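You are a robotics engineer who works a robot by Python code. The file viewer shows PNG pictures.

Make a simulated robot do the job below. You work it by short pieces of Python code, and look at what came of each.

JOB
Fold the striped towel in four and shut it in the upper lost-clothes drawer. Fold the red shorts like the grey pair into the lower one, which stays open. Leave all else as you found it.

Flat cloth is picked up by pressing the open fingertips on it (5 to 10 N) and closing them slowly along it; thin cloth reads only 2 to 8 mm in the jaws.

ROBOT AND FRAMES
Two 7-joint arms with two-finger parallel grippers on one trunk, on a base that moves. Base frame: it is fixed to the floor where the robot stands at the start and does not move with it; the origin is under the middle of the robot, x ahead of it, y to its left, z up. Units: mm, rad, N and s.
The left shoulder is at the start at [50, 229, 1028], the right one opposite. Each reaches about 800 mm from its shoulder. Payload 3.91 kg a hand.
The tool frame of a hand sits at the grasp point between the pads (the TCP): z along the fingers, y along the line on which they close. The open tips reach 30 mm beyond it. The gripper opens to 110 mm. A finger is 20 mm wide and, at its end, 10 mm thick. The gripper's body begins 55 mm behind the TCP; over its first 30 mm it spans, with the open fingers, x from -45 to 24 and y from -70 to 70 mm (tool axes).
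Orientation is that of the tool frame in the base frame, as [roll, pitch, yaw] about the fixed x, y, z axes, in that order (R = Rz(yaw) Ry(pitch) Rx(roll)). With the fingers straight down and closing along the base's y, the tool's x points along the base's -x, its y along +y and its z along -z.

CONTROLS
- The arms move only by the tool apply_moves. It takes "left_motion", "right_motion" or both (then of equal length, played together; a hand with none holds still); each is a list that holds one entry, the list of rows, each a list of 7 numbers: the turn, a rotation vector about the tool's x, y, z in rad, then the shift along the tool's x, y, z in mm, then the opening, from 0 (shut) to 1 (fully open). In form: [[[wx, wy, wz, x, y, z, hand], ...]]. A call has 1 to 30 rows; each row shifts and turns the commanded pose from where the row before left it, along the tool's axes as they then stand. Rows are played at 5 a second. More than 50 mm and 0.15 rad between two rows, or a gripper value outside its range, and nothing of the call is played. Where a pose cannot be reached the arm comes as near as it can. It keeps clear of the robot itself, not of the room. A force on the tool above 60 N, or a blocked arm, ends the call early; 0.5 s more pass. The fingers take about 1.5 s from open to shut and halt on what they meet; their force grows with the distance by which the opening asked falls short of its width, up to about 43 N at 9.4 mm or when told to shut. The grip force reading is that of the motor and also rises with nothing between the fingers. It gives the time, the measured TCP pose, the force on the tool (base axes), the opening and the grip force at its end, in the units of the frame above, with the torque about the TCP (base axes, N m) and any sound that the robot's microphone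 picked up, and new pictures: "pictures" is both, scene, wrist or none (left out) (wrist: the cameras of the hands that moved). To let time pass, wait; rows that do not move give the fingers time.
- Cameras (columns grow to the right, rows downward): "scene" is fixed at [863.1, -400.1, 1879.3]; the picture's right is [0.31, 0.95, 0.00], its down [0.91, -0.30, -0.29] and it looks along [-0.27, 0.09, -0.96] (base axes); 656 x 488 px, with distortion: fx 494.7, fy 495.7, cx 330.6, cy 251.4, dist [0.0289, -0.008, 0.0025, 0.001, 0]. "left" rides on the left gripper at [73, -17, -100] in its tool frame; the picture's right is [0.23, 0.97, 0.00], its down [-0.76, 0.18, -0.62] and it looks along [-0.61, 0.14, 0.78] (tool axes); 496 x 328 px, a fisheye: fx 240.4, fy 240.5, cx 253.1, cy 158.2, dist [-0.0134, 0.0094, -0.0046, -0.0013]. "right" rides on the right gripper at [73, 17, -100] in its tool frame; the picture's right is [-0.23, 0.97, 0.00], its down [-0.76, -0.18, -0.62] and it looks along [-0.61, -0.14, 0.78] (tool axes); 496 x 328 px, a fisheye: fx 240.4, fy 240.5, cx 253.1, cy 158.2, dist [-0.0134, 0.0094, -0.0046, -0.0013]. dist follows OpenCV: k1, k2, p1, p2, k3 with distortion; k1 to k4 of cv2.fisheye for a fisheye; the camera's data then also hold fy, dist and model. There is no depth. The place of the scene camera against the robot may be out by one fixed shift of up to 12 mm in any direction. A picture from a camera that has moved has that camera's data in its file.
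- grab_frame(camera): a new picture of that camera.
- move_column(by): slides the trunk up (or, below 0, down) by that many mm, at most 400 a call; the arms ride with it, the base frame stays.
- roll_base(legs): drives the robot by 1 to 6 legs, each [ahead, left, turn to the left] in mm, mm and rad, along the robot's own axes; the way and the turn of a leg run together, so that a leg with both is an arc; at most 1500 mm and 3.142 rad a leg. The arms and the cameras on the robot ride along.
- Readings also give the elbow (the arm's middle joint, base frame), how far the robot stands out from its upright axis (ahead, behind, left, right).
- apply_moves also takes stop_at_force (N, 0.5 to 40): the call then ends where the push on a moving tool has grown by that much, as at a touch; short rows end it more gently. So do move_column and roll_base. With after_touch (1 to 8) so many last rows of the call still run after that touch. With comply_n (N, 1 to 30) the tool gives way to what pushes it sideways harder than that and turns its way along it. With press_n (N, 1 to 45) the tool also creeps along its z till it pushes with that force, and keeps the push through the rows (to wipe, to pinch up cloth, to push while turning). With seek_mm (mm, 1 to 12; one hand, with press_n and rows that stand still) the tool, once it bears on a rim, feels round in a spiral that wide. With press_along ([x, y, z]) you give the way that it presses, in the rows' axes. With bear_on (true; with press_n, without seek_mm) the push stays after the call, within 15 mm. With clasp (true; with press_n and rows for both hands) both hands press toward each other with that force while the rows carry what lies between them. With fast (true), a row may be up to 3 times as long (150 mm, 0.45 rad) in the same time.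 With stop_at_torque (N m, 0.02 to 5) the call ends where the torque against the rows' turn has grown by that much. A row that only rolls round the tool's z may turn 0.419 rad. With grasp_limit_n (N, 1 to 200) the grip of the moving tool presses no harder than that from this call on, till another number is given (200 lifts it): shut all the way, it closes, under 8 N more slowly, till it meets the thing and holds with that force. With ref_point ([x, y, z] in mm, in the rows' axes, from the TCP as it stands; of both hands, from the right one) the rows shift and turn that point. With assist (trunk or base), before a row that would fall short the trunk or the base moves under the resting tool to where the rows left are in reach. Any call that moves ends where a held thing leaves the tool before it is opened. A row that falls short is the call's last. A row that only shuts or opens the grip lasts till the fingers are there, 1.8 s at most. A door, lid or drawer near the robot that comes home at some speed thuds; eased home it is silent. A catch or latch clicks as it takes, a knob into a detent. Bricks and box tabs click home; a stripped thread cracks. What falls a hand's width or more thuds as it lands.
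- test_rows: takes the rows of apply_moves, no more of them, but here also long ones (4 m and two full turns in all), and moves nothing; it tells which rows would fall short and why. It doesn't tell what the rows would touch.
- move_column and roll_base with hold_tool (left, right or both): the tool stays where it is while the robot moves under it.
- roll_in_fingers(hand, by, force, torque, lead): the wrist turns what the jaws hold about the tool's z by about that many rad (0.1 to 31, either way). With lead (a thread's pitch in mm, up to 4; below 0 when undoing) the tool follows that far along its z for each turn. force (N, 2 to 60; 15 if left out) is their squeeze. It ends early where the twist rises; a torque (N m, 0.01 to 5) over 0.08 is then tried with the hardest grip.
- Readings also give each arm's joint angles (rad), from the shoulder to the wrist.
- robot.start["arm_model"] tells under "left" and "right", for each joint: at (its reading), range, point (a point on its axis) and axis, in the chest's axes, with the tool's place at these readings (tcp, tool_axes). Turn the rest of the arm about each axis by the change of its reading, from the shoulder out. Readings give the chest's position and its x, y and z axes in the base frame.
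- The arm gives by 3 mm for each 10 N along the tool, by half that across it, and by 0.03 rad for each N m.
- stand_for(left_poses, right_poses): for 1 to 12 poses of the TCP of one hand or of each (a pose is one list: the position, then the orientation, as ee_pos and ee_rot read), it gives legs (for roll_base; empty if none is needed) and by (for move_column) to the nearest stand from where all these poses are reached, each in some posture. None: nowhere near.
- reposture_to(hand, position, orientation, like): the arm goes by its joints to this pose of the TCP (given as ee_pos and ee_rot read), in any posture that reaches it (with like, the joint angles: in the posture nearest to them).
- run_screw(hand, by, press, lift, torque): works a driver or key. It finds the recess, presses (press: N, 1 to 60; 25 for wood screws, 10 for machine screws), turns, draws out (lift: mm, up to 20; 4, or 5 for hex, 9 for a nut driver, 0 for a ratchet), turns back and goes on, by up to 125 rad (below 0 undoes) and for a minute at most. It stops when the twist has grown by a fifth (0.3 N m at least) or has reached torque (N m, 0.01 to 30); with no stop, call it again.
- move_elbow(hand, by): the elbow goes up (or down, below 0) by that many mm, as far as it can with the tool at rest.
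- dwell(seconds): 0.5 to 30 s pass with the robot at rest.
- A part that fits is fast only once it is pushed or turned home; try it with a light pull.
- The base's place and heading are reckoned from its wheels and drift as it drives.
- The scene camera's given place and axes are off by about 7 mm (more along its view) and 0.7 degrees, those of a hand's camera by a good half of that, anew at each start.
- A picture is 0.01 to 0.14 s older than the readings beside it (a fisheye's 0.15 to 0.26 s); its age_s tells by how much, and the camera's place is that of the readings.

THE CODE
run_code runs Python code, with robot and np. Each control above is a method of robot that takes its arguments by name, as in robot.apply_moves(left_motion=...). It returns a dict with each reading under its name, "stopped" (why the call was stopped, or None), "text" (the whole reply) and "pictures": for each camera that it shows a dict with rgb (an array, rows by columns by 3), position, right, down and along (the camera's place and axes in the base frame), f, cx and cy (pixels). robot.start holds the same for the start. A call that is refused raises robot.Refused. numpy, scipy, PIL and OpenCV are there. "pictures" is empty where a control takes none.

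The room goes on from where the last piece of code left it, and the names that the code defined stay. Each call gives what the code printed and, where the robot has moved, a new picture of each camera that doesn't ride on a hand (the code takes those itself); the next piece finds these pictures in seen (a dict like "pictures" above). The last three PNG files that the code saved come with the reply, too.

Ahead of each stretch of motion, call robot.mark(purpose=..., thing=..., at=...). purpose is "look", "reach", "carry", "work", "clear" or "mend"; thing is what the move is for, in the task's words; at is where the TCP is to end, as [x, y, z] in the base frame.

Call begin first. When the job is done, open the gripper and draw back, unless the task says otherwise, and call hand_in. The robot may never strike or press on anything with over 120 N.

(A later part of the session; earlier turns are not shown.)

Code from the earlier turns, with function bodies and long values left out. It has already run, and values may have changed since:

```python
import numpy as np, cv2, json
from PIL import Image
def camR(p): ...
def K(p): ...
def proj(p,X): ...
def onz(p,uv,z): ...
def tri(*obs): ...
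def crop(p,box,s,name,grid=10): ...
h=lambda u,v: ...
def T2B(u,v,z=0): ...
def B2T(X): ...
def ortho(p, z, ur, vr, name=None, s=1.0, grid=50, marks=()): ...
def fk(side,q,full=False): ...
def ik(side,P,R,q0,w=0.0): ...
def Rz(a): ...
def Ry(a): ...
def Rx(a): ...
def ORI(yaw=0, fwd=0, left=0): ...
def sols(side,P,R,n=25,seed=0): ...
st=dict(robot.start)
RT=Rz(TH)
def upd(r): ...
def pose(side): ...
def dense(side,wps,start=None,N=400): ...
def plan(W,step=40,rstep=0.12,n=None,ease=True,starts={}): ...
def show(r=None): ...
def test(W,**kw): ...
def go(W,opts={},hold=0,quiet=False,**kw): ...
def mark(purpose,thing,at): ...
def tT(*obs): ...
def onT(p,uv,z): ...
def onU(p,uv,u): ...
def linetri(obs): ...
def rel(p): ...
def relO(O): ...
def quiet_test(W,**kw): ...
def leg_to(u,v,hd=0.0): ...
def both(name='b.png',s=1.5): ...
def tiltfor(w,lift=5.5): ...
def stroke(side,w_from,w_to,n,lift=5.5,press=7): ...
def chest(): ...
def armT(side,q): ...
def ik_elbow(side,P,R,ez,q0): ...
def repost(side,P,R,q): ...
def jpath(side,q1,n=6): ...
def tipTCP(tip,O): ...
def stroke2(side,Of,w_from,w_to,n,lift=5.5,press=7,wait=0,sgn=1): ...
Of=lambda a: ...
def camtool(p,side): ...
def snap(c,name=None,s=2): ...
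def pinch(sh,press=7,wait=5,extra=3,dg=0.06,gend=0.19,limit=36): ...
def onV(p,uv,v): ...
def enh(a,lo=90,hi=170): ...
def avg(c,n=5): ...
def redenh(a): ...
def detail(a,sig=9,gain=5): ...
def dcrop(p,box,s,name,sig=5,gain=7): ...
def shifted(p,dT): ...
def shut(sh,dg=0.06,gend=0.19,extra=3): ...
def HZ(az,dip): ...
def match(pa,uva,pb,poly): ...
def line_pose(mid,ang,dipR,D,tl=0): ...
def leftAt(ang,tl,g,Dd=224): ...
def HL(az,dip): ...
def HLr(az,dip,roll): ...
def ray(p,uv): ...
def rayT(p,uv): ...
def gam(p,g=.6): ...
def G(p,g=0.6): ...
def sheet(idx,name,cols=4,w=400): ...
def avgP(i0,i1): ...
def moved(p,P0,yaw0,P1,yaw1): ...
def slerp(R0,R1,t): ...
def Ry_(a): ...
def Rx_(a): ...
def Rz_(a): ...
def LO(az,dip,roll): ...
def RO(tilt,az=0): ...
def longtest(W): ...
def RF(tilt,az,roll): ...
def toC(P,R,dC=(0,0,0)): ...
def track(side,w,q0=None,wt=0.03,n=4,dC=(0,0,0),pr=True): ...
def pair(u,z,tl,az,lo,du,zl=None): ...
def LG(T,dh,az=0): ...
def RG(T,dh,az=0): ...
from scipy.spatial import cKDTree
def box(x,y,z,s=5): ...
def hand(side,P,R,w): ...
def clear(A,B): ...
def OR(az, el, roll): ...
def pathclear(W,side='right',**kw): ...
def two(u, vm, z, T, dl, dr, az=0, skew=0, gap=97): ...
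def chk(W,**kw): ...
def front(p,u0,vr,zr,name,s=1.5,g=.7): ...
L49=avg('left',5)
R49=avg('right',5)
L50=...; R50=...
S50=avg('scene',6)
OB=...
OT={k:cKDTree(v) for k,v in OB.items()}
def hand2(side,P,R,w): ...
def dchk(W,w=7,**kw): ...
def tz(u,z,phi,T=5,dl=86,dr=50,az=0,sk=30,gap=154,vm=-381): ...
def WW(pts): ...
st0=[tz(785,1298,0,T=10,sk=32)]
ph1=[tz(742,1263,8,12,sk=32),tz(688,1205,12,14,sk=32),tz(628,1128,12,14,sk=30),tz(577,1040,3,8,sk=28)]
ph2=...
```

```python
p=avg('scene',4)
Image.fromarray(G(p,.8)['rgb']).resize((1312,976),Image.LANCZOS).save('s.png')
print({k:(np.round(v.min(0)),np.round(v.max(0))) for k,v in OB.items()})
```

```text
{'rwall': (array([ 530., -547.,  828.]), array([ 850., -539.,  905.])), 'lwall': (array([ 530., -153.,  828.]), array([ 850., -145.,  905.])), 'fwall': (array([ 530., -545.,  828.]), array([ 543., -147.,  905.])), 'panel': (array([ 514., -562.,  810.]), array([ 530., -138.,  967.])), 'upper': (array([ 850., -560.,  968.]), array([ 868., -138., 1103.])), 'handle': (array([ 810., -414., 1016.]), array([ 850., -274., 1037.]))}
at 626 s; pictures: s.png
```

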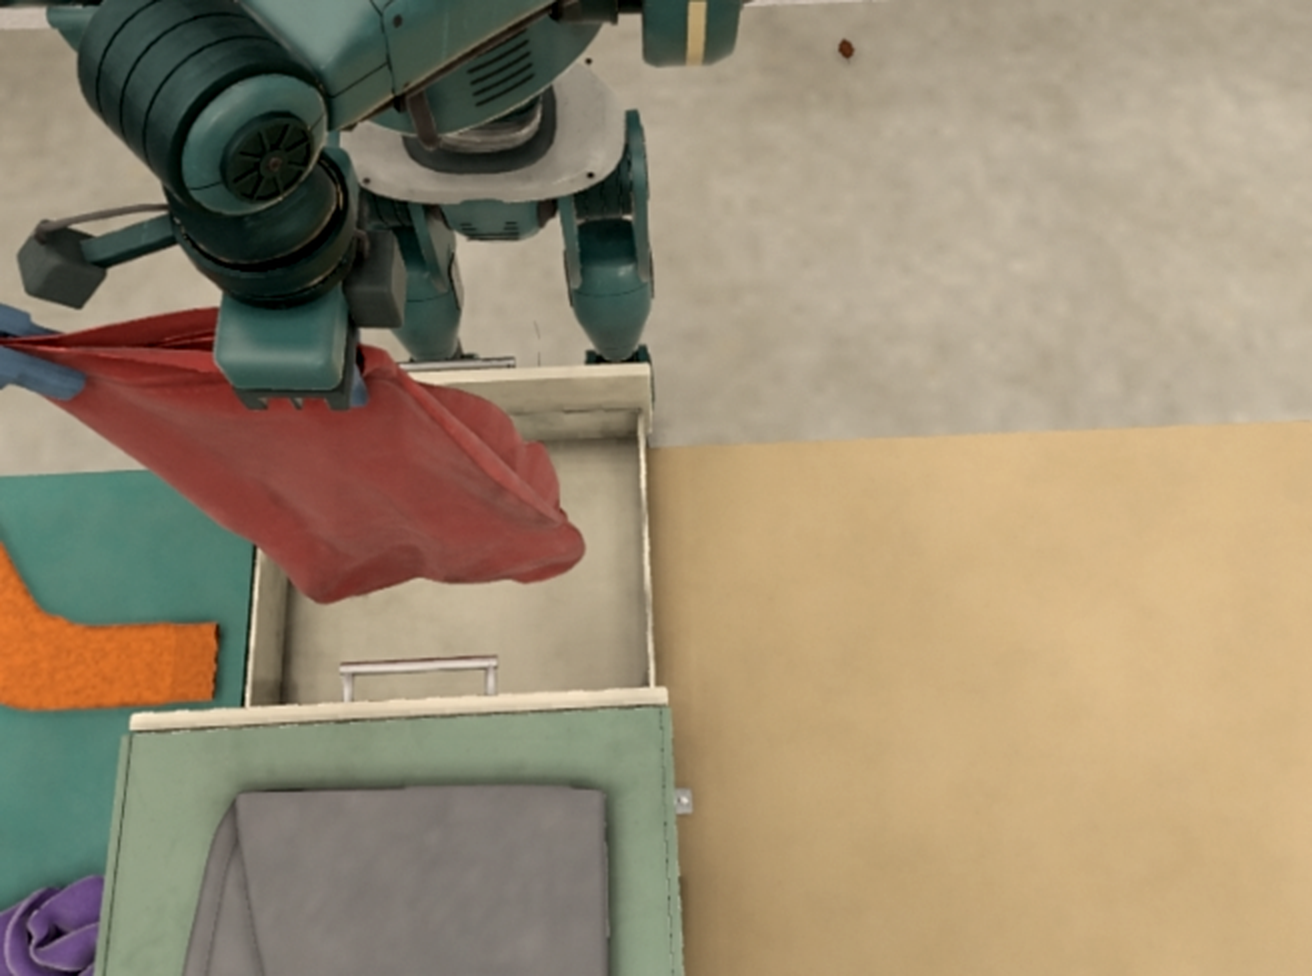

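```python
def pclr(pt,w=7):
    out={}
    H={}
    for s_,(P_,R_,o_) in zip(('left','right'),pt):
        H[s_]=hand2(s_,P_,R_,w)
        for kh,q in H[s_].items():
            for k,t_ in OT.items():
                d_=float(t_.query(q,distance_upper_bound=80)[0].min())
                if d_<out.get((s_,k),(80,))[0]: out[(s_,k)]=(round(d_,1),kh)
    A=np.vstack(list(H['left'].values())); B=np.vstack(list(H['right'].values()))
    hh=cKDTree(A).query(B)[0].min()
    tips={s_:np.round([min(H[s_]['f+'][:,2].min(),H[s_]['f-'][:,2].min())]) for s_ in H}
    return sorted(out.items(),key=lambda x:x[1][0])[:3],round(hh,1),tips
for a in [(748,908,-60,10,80,61,8,26),(755,885,-78,14,78,66,9,26),(755,885,-78,14,78,66,5,26),(755,885,-78,14,78,66,0,26),(770,880,-80,22,78,68,5,26),(790,875,-85,30,78,70,5,26),(805,872,-85,38,78,70,3,26),(815,872,-85,42,78,72,0,26)]:
    pt=tz(*a,vm=-371)
    print(a,np.round(pt[0][0]),np.round(pt[1][0]),pclr(pt,7 if a[0]<760 else 22))
```

```text
(748, 908, -60, 10, 80, 61, 8, 26) [ 737. -295.  902.] [ 759. -447.  914.] ([(('right', 'upper'), (19.2, 'body')), (('left', 'handle'), (21.7, 'body')), (('right', 'rwall'), (28.5, 'body'))], np.float64(38.0), {'left': array([868.]), 'right': array([882.])})
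(755, 885, -78, 14, 78, 66, 9, 26) [ 742. -295.  882.] [ 768. -447.  888.] ([(('right', 'rwall'), (14.4, 'body')), (('right', 'upper'), (18.4, 'body')), (('left', 'handle'), (28.5, 'body'))], np.float64(29.9), {'left': array([849.]), 'right': array([854.])})
(755, 885, -78, 14, 78, 66, 5, 26) [ 742. -295.  882.] [ 768. -447.  888.] ([(('right', 'rwall'), (18.8, 'body')), (('right', 'upper'), (23.2, 'body')), (('left', 'handle'), (28.2, 'body'))], np.float64(28.7), {'left': array([849.]), 'right': array([854.])})
(755, 885, -78, 14, 78, 66, 0, 26) [ 742. -295.  882.] [ 768. -447.  888.] ([(('right', 'rwall'), (24.7, 'body')), (('left', 'handle'), (28.1, 'body')), (('right', 'upper'), (29.3, 'body'))], np.float64(26.5), {'left': array([849.]), 'right': array([854.])})
(770, 880, -80, 22, 78, 68, 5, 26) [ 757. -295.  878.] [ 783. -447.  882.] ([(('right', 'rwall'), (13.9, 'body')), (('right', 'upper'), (18.8, 'body')), (('left', 'handle'), (30.7, 'body'))], np.float64(23.9), {'left': array([841.]), 'right': array([845.])})
(790, 875, -85, 30, 78, 70, 5, 26) [ 777. -295.  874.] [ 803. -447.  876.] ([(('right', 'rwall'), (8.3, 'body')), (('right', 'upper'), (11.7, 'body')), (('left', 'handle'), (29.6, 'body'))], np.float64(18.8), {'left': array([836.]), 'right': array([838.])})
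(805, 872, -85, 38, 78, 70, 3, 26) [ 792. -295.  871.] [ 818. -447.  873.] ([(('right', 'rwall'), (5.1, 'back')), (('right', 'upper'), (11.1, 'body')), (('left', 'handle'), (33.4, 'body'))], np.float64(17.5), {'left': array([833.]), 'right': array([835.])})
(815, 872, -85, 42, 78, 72, 0, 26) [ 802. -295.  871.] [ 828. -447.  873.] ([(('right', 'rwall'), (3.7, 'back')), (('right', 'upper'), (9.9, 'body')), (('left', 'upper'), (31.0, 'body'))], np.float64(14.5), {'left': array([833.]), 'right': array([836.])})
at 626 s; pictures: none, as the robot has not moved
```

```python
VM=-373
st0=[tz(783,1292,0,T=10,sk=32,vm=VM)]
W=WW(st0)
print(quiet_test(W,step=25), dchk(W,step=25), chk(W,step=25))
mark('carry','red shorts',st0[0][0][0])
r=go(W,step=25,hold=3)
p=avg('scene',4)
crop(G(p,.8),(0,100,400,400),3,'s.png')
both('b.png')
```

```text
(8, 'every row is in reach') [] (np.float64(534.2), np.float64(52.5), array([154., 154.]))
left T [ 783.1 -297.  1275.5] z [ 0.17 -0.07 -0.98] y [-0.99 -0.01 -0.17] w 6.0 gf 34.9 F [-0.11 -1.89 -0.8 ] q [2.328, 0.093, -2.194, 1.189, -0.759, 1.314, -0.761] elb [ 532.  -78. 1474.]
right T [ 782.  -447.4 1308.3] z [ 0.13  0.65 -0.75] y [ 0.99 -0.    0.17] w 6.4 gf 27.3 F [ 0.98  0.58 -0.5 ] q [2.206, 0.698, -1.979, 1.412, -0.606, 1.143, -1.073] elb [ 508. -735. 1412.]
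base T [ 251.9 -322. ] 0.005 chest z 1269.8 clock 628.7 stopped None
  > left joints allow a turn about the tool's z of: [2.443, -3.84]
  > right joints allow a turn about the tool's z of: [4.363, -2.094]
  > stops so far: 1
at 630 s; pictures: scene, s.png, b.png
```

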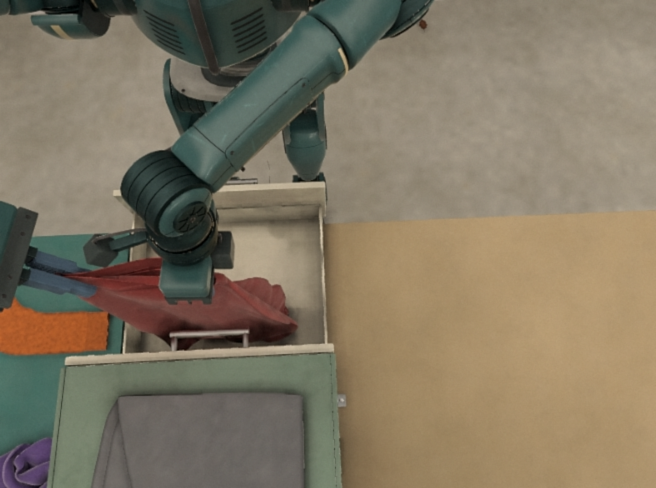

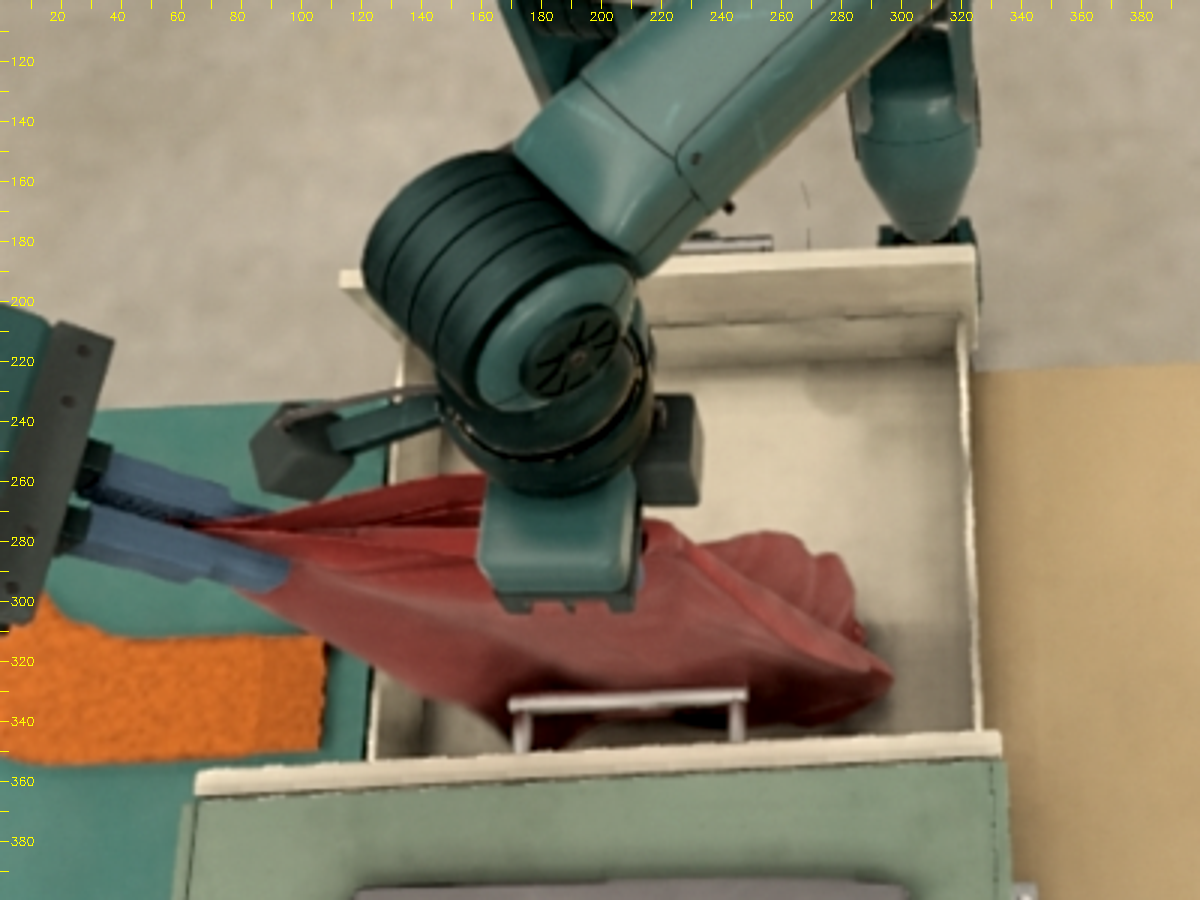

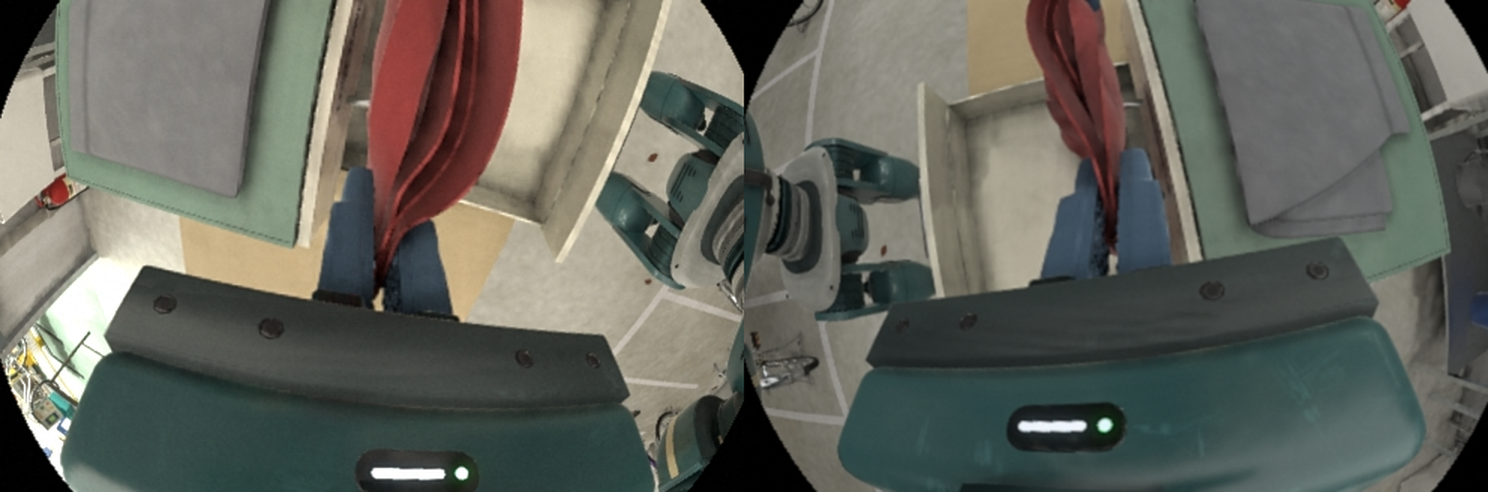

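```python
p=avg('scene',6)
ortho(G(p,.7),850,(520,900),(-600,-120),'o.png',s=2.2)
crop(G(p,.7),(200,250,320,360),9,'s.png')
```

```text
at 630 s; pictures: o.png, s.png
```

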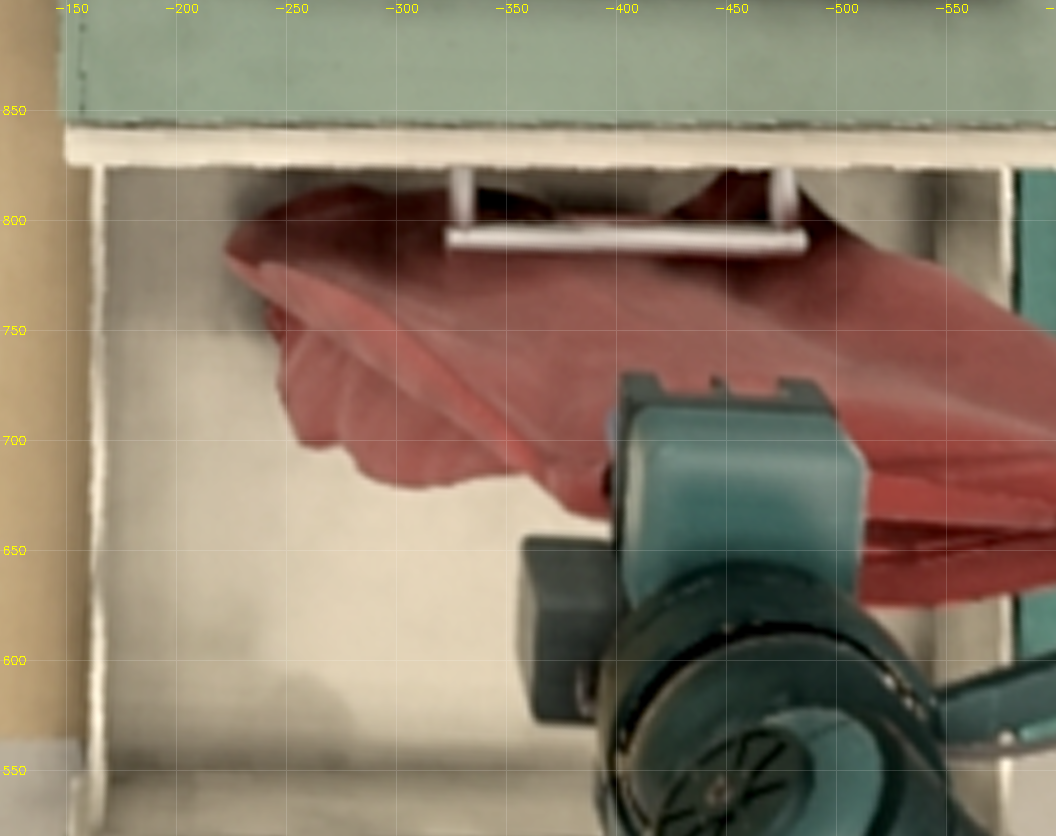

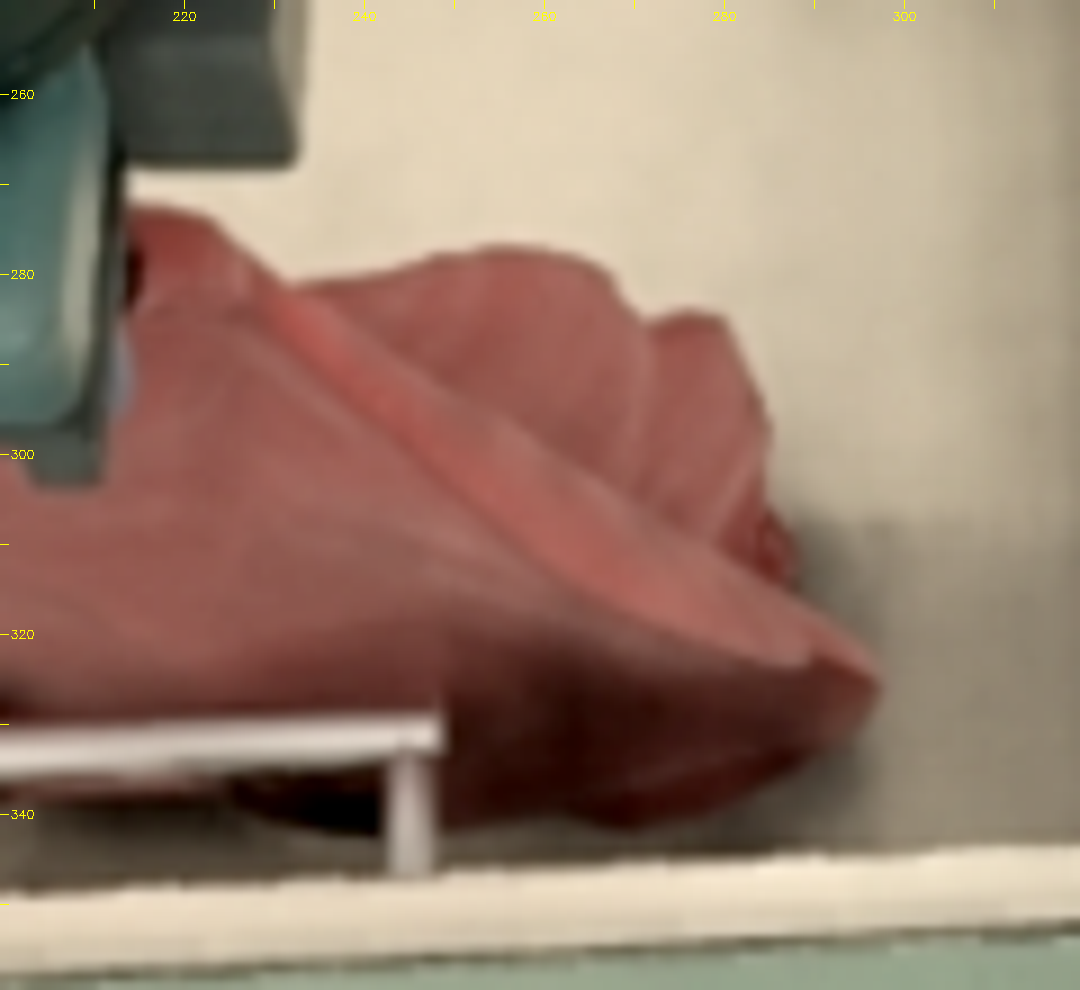

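```python
A0=[tz(550,1292,0,T=0,sk=32,vm=VM)]
B1=[tz(575,1266,-4,3,sk=32,vm=VM),tz(612,1241,-8,6,sk=32,vm=VM),tz(670,1184,-10,12,sk=31,vm=VM),tz(725,1120,-8,22,sk=30,vm=VM),tz(768,1056,5,32,sk=28,vm=VM)]
C1=[tz(765,1012,20,38,84,54,0,28,vm=VM),tz(730,962,42,32,82,58,0,27,vm=VM),tz(682,915,62,16,80,62,0,26,vm=VM),tz(640,886,78,0,78,66,0,26,vm=VM)]
print(quiet_test(WW(A0),step=35))
print(quiet_test(WW(A0+B1+C1),step=45,rstep=.14))
for pt in A0+B1+C1: print(np.round(pt[0][0]),np.round(pt[1][0]),pclr(pt))
for a in [(620,880,82,-10,78,68,0,26),(600,878,85,-20,78,68,0,26),(590,878,85,-28,78,68,0,26)]:
    pt=tz(*a,vm=VM); print(a,pclr(pt,22))
print(st['text'][-1500:] if 'text' in st else st.keys())
```

```text
(9, 'every row is in reach')
(32, 'too long')
[ 550. -298. 1276.] [ 550. -448. 1308.] ([], np.float64(53.7), {'left': array([1245.]), 'right': array([1279.])})
[ 574. -298. 1250.] [ 576. -448. 1282.] ([], np.float64(53.5), {'left': array([1219.]), 'right': array([1252.])})
[ 610. -298. 1225.] [ 614. -448. 1257.] ([], np.float64(53.2), {'left': array([1193.]), 'right': array([1226.])})
[ 667. -298. 1169.] [ 673. -448. 1199.] ([], np.float64(52.3), {'left': array([1136.]), 'right': array([1168.])})
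[ 723. -297. 1105.] [ 727. -449. 1135.] ([(('left', 'handle'), (77.4, 'f-'))], np.float64(51.3), {'left': array([1072.]), 'right': array([1103.])})
[ 769. -297. 1042.] [ 767. -449. 1070.] ([(('left', 'handle'), (13.1, 'f-')), (('right', 'handle'), (31.8, 'f+')), (('right', 'upper'), (34.5, 'body'))], np.float64(51.3), {'left': array([1009.]), 'right': array([1038.])})
[ 770. -297.  999.] [ 760. -449. 1025.] ([(('left', 'handle'), (23.4, 'f-')), (('right', 'handle'), (29.1, 'f+')), (('right', 'upper'), (45.8, 'body'))], np.float64(46.4), {'left': array([966.]), 'right': array([993.])})
[ 739. -297.  952.] [ 721. -449.  972.] ([(('left', 'handle'), (39.2, 'body')), (('right', 'rwall'), (54.3, 'body')), (('left', 'upper'), (77.2, 'body'))], np.float64(41.2), {'left': array([918.]), 'right': array([939.])})
[ 693. -297.  909.] [ 671. -449.  921.] ([(('right', 'rwall'), (33.8, 'body')), (('right', 'panel'), (52.4, 'body')), (('right', 'fwall'), (57.6, 'body'))], np.float64(35.2), {'left': array([875.]), 'right': array([887.])})
[ 653. -297.  883.] [ 627. -449.  889.] ([(('right', 'fwall'), (21.3, 'body')), (('right', 'panel'), (27.3, 'body')), (('right', 'rwall'), (31.0, 'body'))], np.float64(27.8), {'left': array([852.]), 'right': array([857.])})
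(620, 880, 82, -10, 78, 68, 0, 26) ([(('right', 'panel'), (14.1, 'body')), (('right', 'fwall'), (22.6, 'body')), (('right', 'rwall'), (25.2, 'body'))], np.float64(22.1), {'left': array([844.]), 'right': array([847.])})
(600, 878, 85, -20, 78, 68, 0, 26) ([(('right', 'panel'), (3.7, 'body')), (('right', 'fwall'), (13.6, 'f-')), (('right', 'rwall'), (18.6, 'body'))], np.float64(20.9), {'left': array([840.]), 'right': array([842.])})
(590, 878, 85, -28, 78, 68, 0, 26) ([(('right', 'panel'), (1.6, 'body')), (('right', 'fwall'), (1.7, 'f-')), (('right', 'rwall'), (13.6, 'body'))], np.float64(20.4), {'left': array([839.]), 'right': array([841.])})
clock: 628.7
left_ee_pos: [678.0, -491.7, 1275.5]
left_ee_rot: [-2.972, -0.066, -1.841]
left_contact_force: [-0.6, -1.8, -0.8]
left_mean force: [-0.46, -1.83, -0.85]
left_ft_torque: [0.06, 0.05, 0.04]
left_grip_width: 6.0
left_grip_force: 34.9
left_joint angles: [2.328, 0.093, -2.194, 1.189, -0.759, 1.314, -0.761]
left_elbow: [493.0, -214.9, 1474.0]
right_ee_pos: [637.5, -636.6, 1308.3]
right_ee_rot: [2.918, -0.691, 1.449]
right_contact_force: [1.1, 0.3, -0.5]
right_mean force: [1.31, 0.32, -0.52]
right_ft_torque: [-0.11, 0.17, 0.12]
right_grip_width: 6.4
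right_grip_force: 27.3
right_joint angles: [2.206, 0.698, -1.979, 1.412, -0.606, 1.143, -1.073]
right_elbow: [297.9, -842.0, 1412.1]
left joints allow a turn about the tool's z of: [2.443, -3.84]
right joints allow a turn about the tool's z of: [4.363, -2.094]
trunk travel left (down, up): [-490.0, 13.0]
robot x, y, heading: [158.8, -376.7, -0.26]
stands out: [580.0, 300.0, 310.0, 490.0]
chest position: [157.5, -376.3, 1269.8]
chest axes: [[0.9667, -0.2561, -0.0002], [0.2561, 0.9667, 0.0], [0.0002, 0.0, 1.0]]
stops so far: 1
at 630 s; pictures: scene
```

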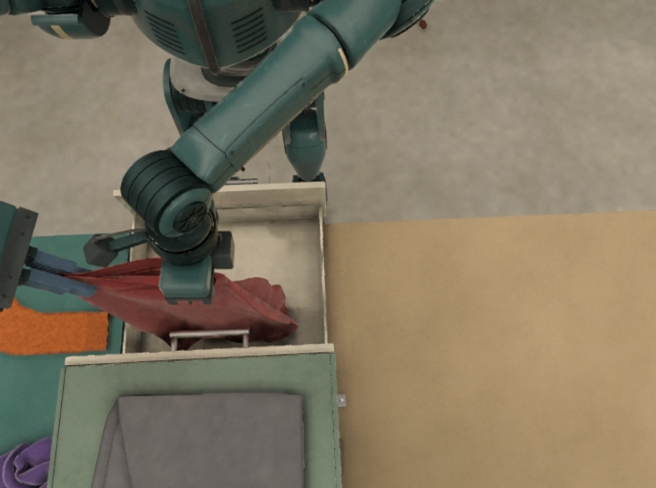

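```python
D1=[tz(615,880,82,-16,78,68,0,26,vm=VM),tz(612,900,82,-26,78,68,0,26,vm=VM)]
print(longtest(WW(A0+B1+C1+D1)))
```

```text
every row is in reach
at 630 s; pictures: scene
```

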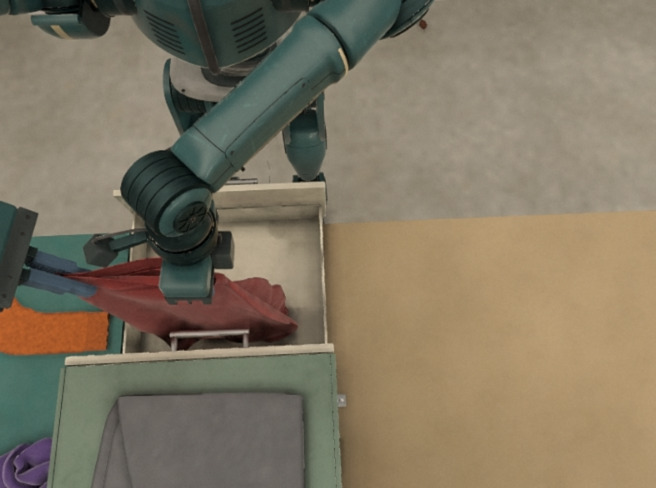

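```python
A0=[tz(538,1290,0,T=0,sk=32,vm=VM)]
W=WW(A0)
print(quiet_test(W,step=30))
mark('work','red shorts',A0[0][0][0])
r=go(W,step=30,hold=3)
p=avg('scene',6)
crop(G(p,.8),(60,80,360,300),4,'s.png')
both('b.png')
```

```text
(11, 'every row is in reach')
left T [ 537.9 -297.  1273.5] z [ 0.01 -0.06 -1.  ] y [-1.    0.   -0.01] w 6.0 gf 34.5 F [ 0.29 -3.75  0.1 ] q [2.663, 0.335, -1.986, 2.007, -0.583, 1.222, -0.295] elb [ 443.   -7. 1532.]
right T [ 538.5 -448.7 1304.6] z [-0.    0.64 -0.77] y [ 1.  0. -0.] w 6.4 gf 27.2 F [ 0.83  2.3  -1.4 ] q [2.615, 1.131, -2.016, 2.253, -0.578, 1.108, -0.555] elb [ 385. -823. 1394.]
base T [ 251.9 -322. ] 0.005 chest z 1270.1 clock 633.4 stopped None
  > left joints allow a turn about the tool's z of: [3.316, -3.665]
  > right joints allow a turn about the tool's z of: [3.665, -2.618]
  > stops so far: 1
at 635 s; pictures: scene, s.png, b.png
```

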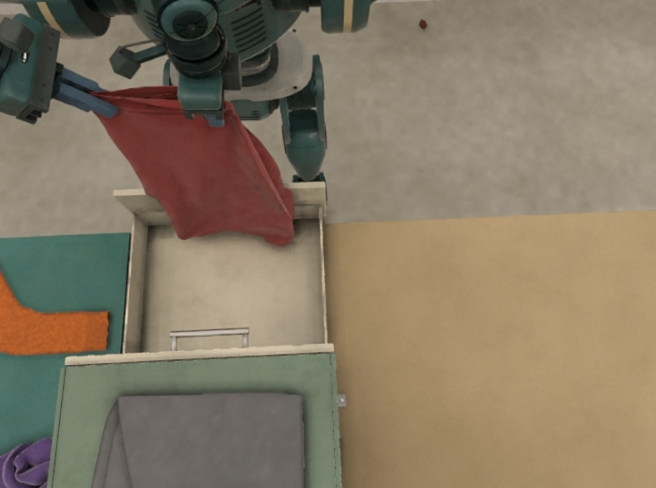

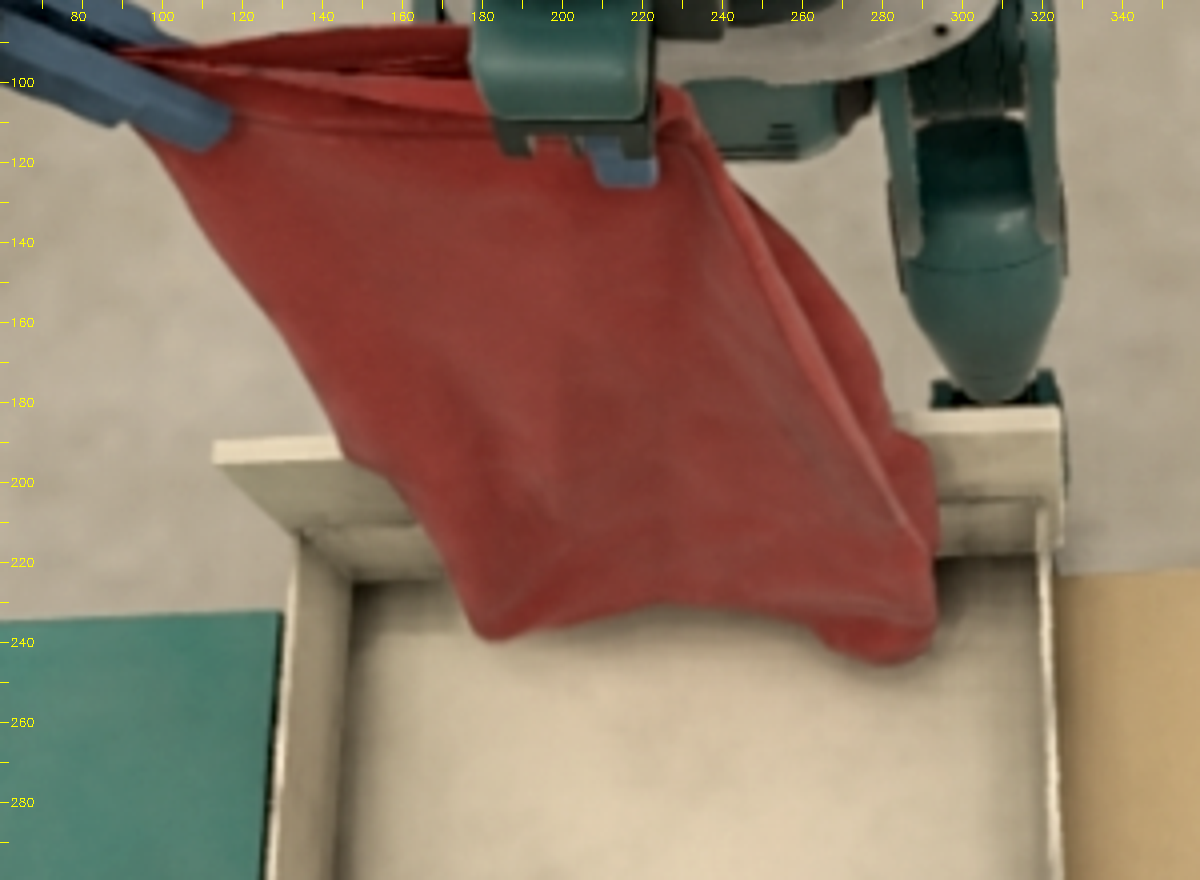

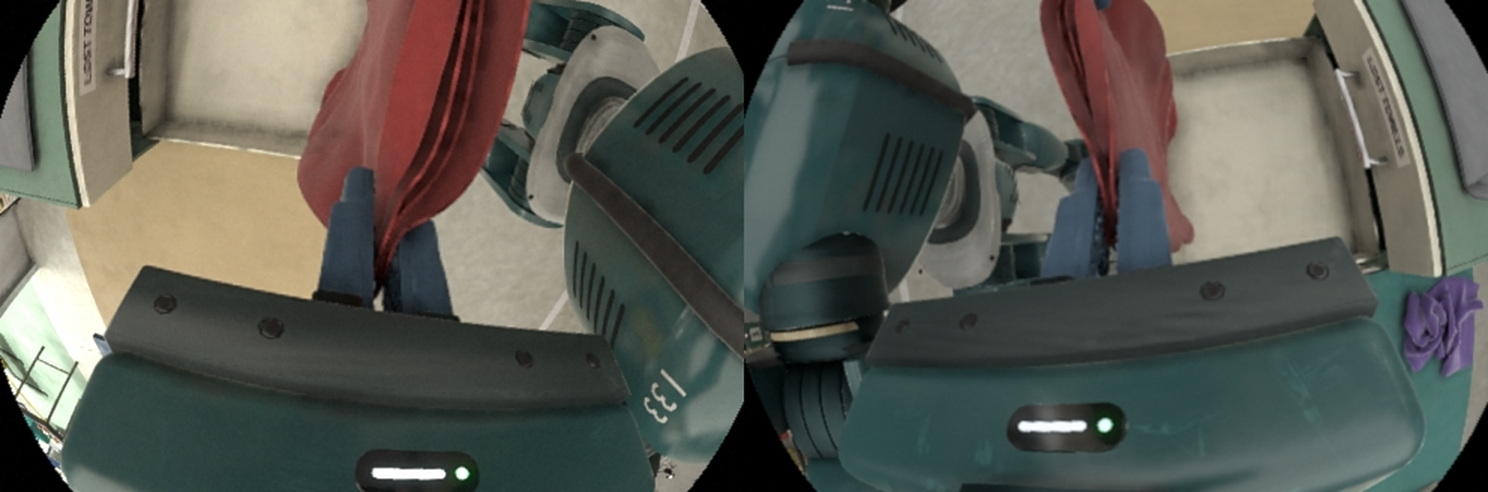

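```python
ortho(G(p,.7),850,(440,760),(-600,-120),'o.png',s=2.2)
l=snap('left'); r_=snap('right')
for px in [(183,239),(225,230),(262,234),(280,245),(293,238),(292,195)]:
    print(px,[np.round(onT(p,px,z)) for z in (840,860,880)])
```

```text
(183, 239) [array([ 582., -469.,  840.]), array([ 588., -463.,  860.]), array([ 595., -457.,  880.])]
(225, 230) [array([ 565., -377.,  840.]), array([ 572., -372.,  860.]), array([ 580., -368.,  880.])]
(262, 234) [array([ 579., -295.,  840.]), array([ 586., -292.,  860.]), array([ 592., -290.,  880.])]
(280, 245) [array([ 606., -255.,  840.]), array([ 612., -254.,  860.]), array([ 619., -252.,  880.])]
(293, 238) [array([ 591., -226.,  840.]), array([ 598., -225.,  860.]), array([ 605., -224.,  880.])]
(292, 195) [array([ 489., -226.,  840.]), array([ 497., -225.,  860.]), array([ 506., -223.,  880.])]
at 635 s; pictures: o.png
```

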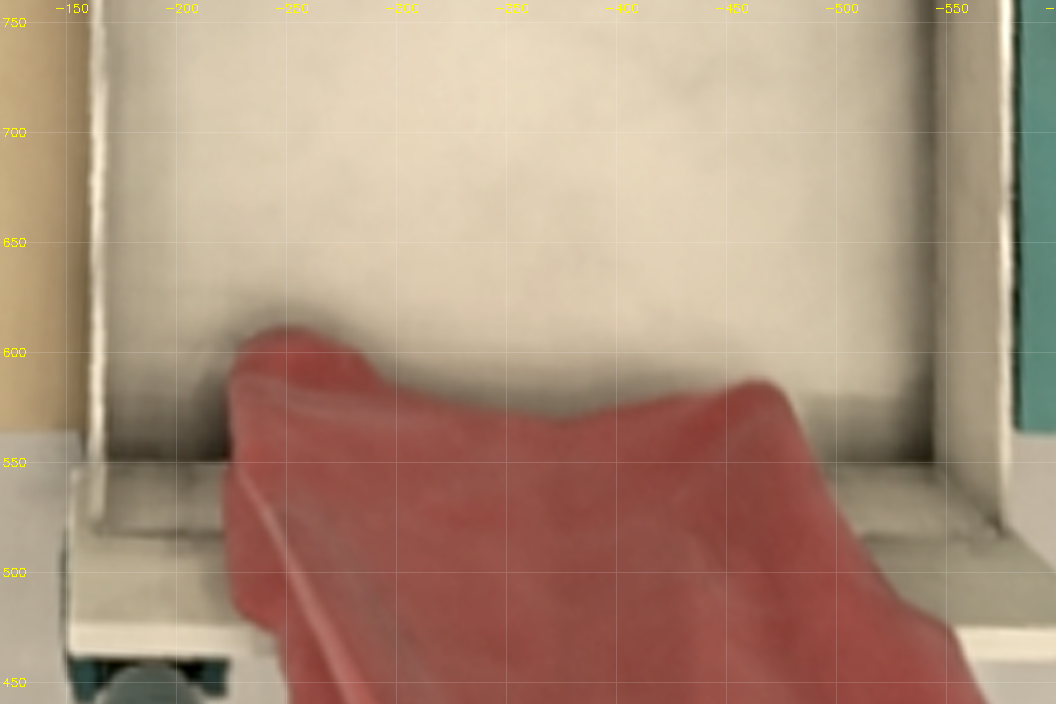

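```python
l=avg('left',4); r_=avg('right',4)
crop(G(p,.6),(240,180,320,260),12,'s.png')
crop(G(l,.7),(170,0,290,170),7,'l.png')
crop(G(r_,.7),(220,0,340,190),6,'r.png')
```

```text
at 635 s; pictures: s.png, l.png, r.png
```

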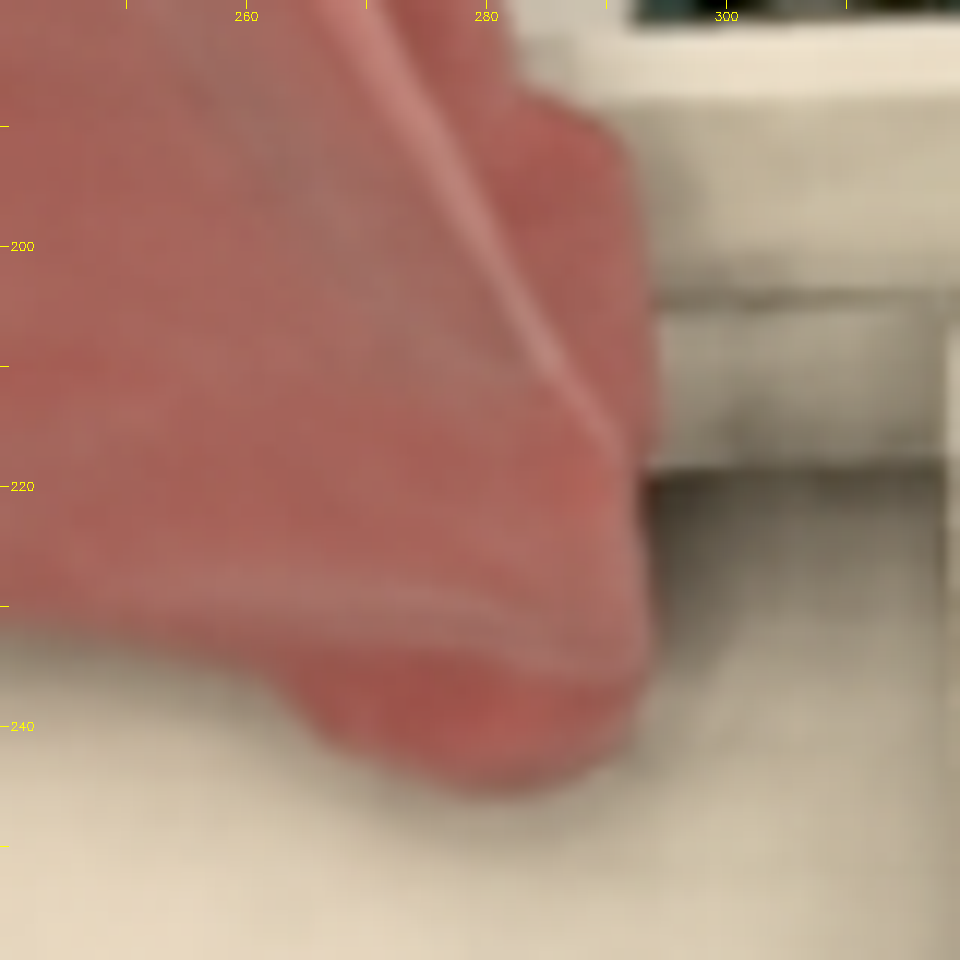

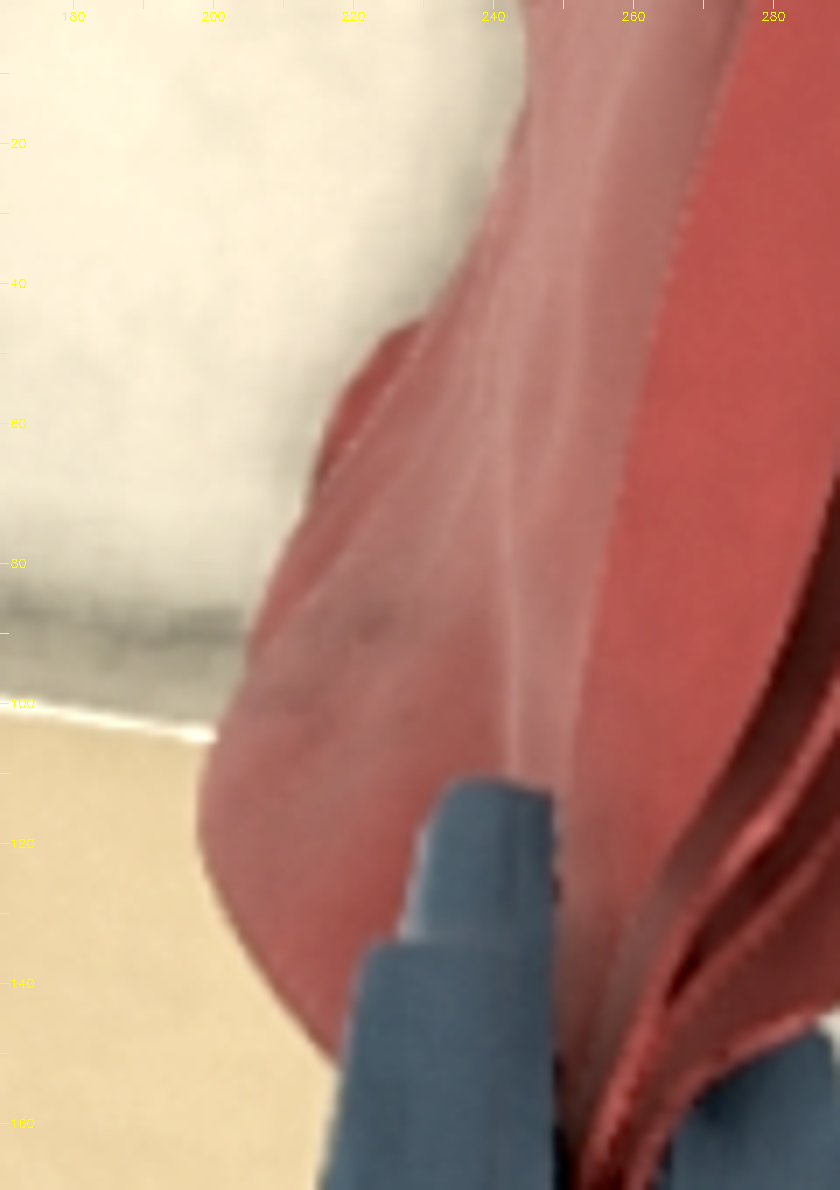

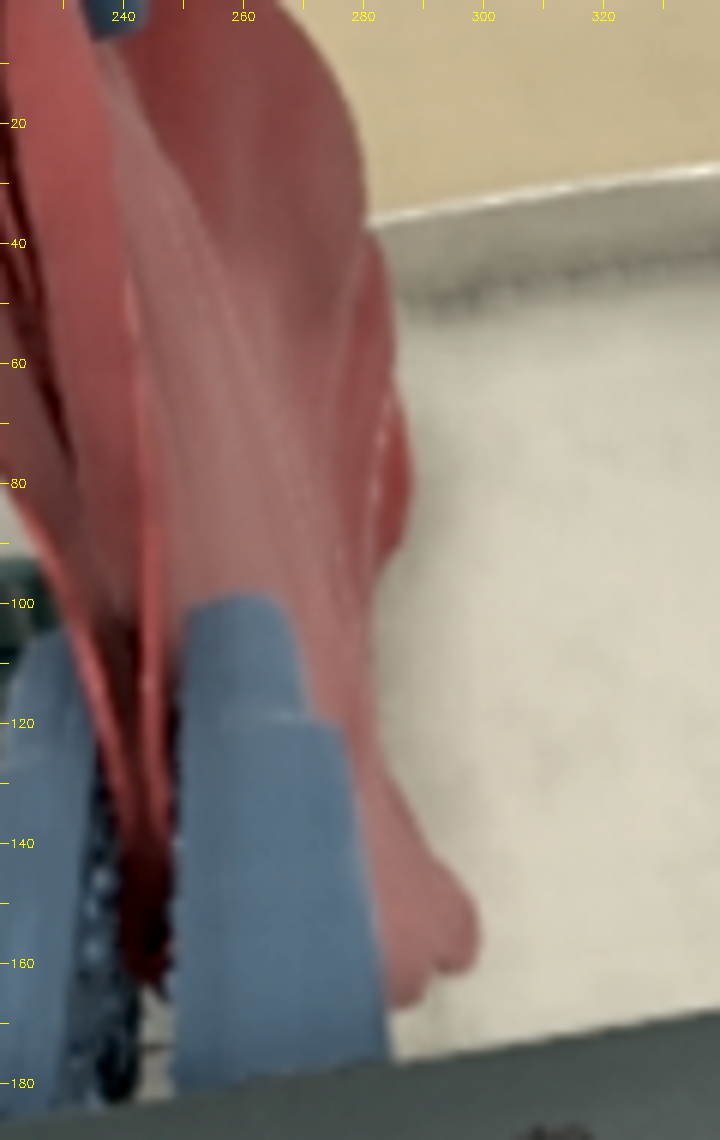

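```python
print(tT((p,(280,245.5)),(r_,(288,78))), tT((p,(280,245.5)),(l,(216,60))), tT((l,(216,60)),(r_,(288,78))))
print(tT((p,(263,236)),(r_,(283,94))), tT((p,(263,236)),(l,(229,45))), tT((l,(229,45)),(r_,(283,94))))
print('far corner',tT((p,(293,235)),(r_,(284,58))))
print('right corner',tT((p,(183,239)),(r_,(298,158))))
for z in (830,845,860,880): print(z,onT(p,(280,245.5),z),onT(r_,(288,78),z),onT(l,(216,60),z))
```

```text
(array([ 600.9, -253.3,  831.5]), [4.6, 4.6]) (array([ 607.8, -251.1,  850.2]), [4.4, 4.4]) (array([ 604.7, -237.9,  801.6]), [5.3, 5.3])
(array([ 577.9, -292.1,  830. ]), [2.6, 2.6]) (array([ 585.3, -288.8,  850.8]), [3.0, 3.0]) (array([ 582.1, -278.4,  792.2]), [5.0, 5.0])
far corner (array([ 598.2, -220.6,  890.5]), [4.0, 4.0])
right corner (array([ 584. , -461.3,  854.2]), [4.0, 4.0])
830 [ 604.1 -256.3  830. ] [ 597.6 -249.5  830. ] [ 607.1 -242.9  830. ]
845 [ 608.9 -254.9  845. ] [ 596.6 -254.8  845. ] [ 605.7 -246.3  845. ]
860 [ 613.7 -253.5  860. ] [ 595.6 -260.1  860. ] [ 604.2 -249.7  860. ]
880 [ 620.  -251.7  880. ] [ 594.3 -267.2  880. ] [ 602.3 -254.2  880. ]
at 635 s; pictures: none, as the robot has not moved
```

```python
print('back wall',onT(l,(110,75),828),onT(l,(112,20),828),onT(r_,(377,60),828))
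A1=[tz(545,1316,0,T=0,sk=30,vm=VM)]
mark('work','red shorts',A1[0][0][0])
r=go(WW(A1),step=15,hold=3)
p=avg('scene',6); l=avg('left',4); r_=avg('right',4)
crop(G(p,.7),(140,150,330,270),6,'s.png')
crop(G(l,.7),(170,0,290,170),5,'l.png')
crop(G(r_,.7),(220,0,340,190),5,'r.png')
```

```text
back wall [ 882.  -169.5  828. ] [ 882.9 -314.   828. ] [ 858.4 -232.   828. ]
left T [ 544.7 -297.4 1301. ] z [-0.   -0.07 -1.  ] y [-1.  0.  0.] w 6.0 gf 35.0 F [ 0.14 -2.03 -0.6 ] q [2.665, 0.344, -1.96, 1.923, -0.555, 1.312, -0.323] elb [ 441.   -5. 1532.]
right T [ 545.1 -448.1 1331.8] z [ 0.    0.64 -0.77] y [ 1.   -0.01  0.  ] w 6.4 gf 27.6 F [ 0.78  0.94 -0.5 ] q [2.627, 1.091, -1.972, 2.171, -0.534, 1.164, -0.543] elb [ 388. -817. 1405.]
base T [ 251.9 -322. ] 0.005 chest z 1270.1 clock 636.6 stopped None
  > left joints allow a turn about the tool's z of: [3.142, -3.665]
  > right joints allow a turn about the tool's z of: [3.665, -2.618]
  > stops so far: 1
at 637 s; pictures: scene, s.png, l.png, r.png
```

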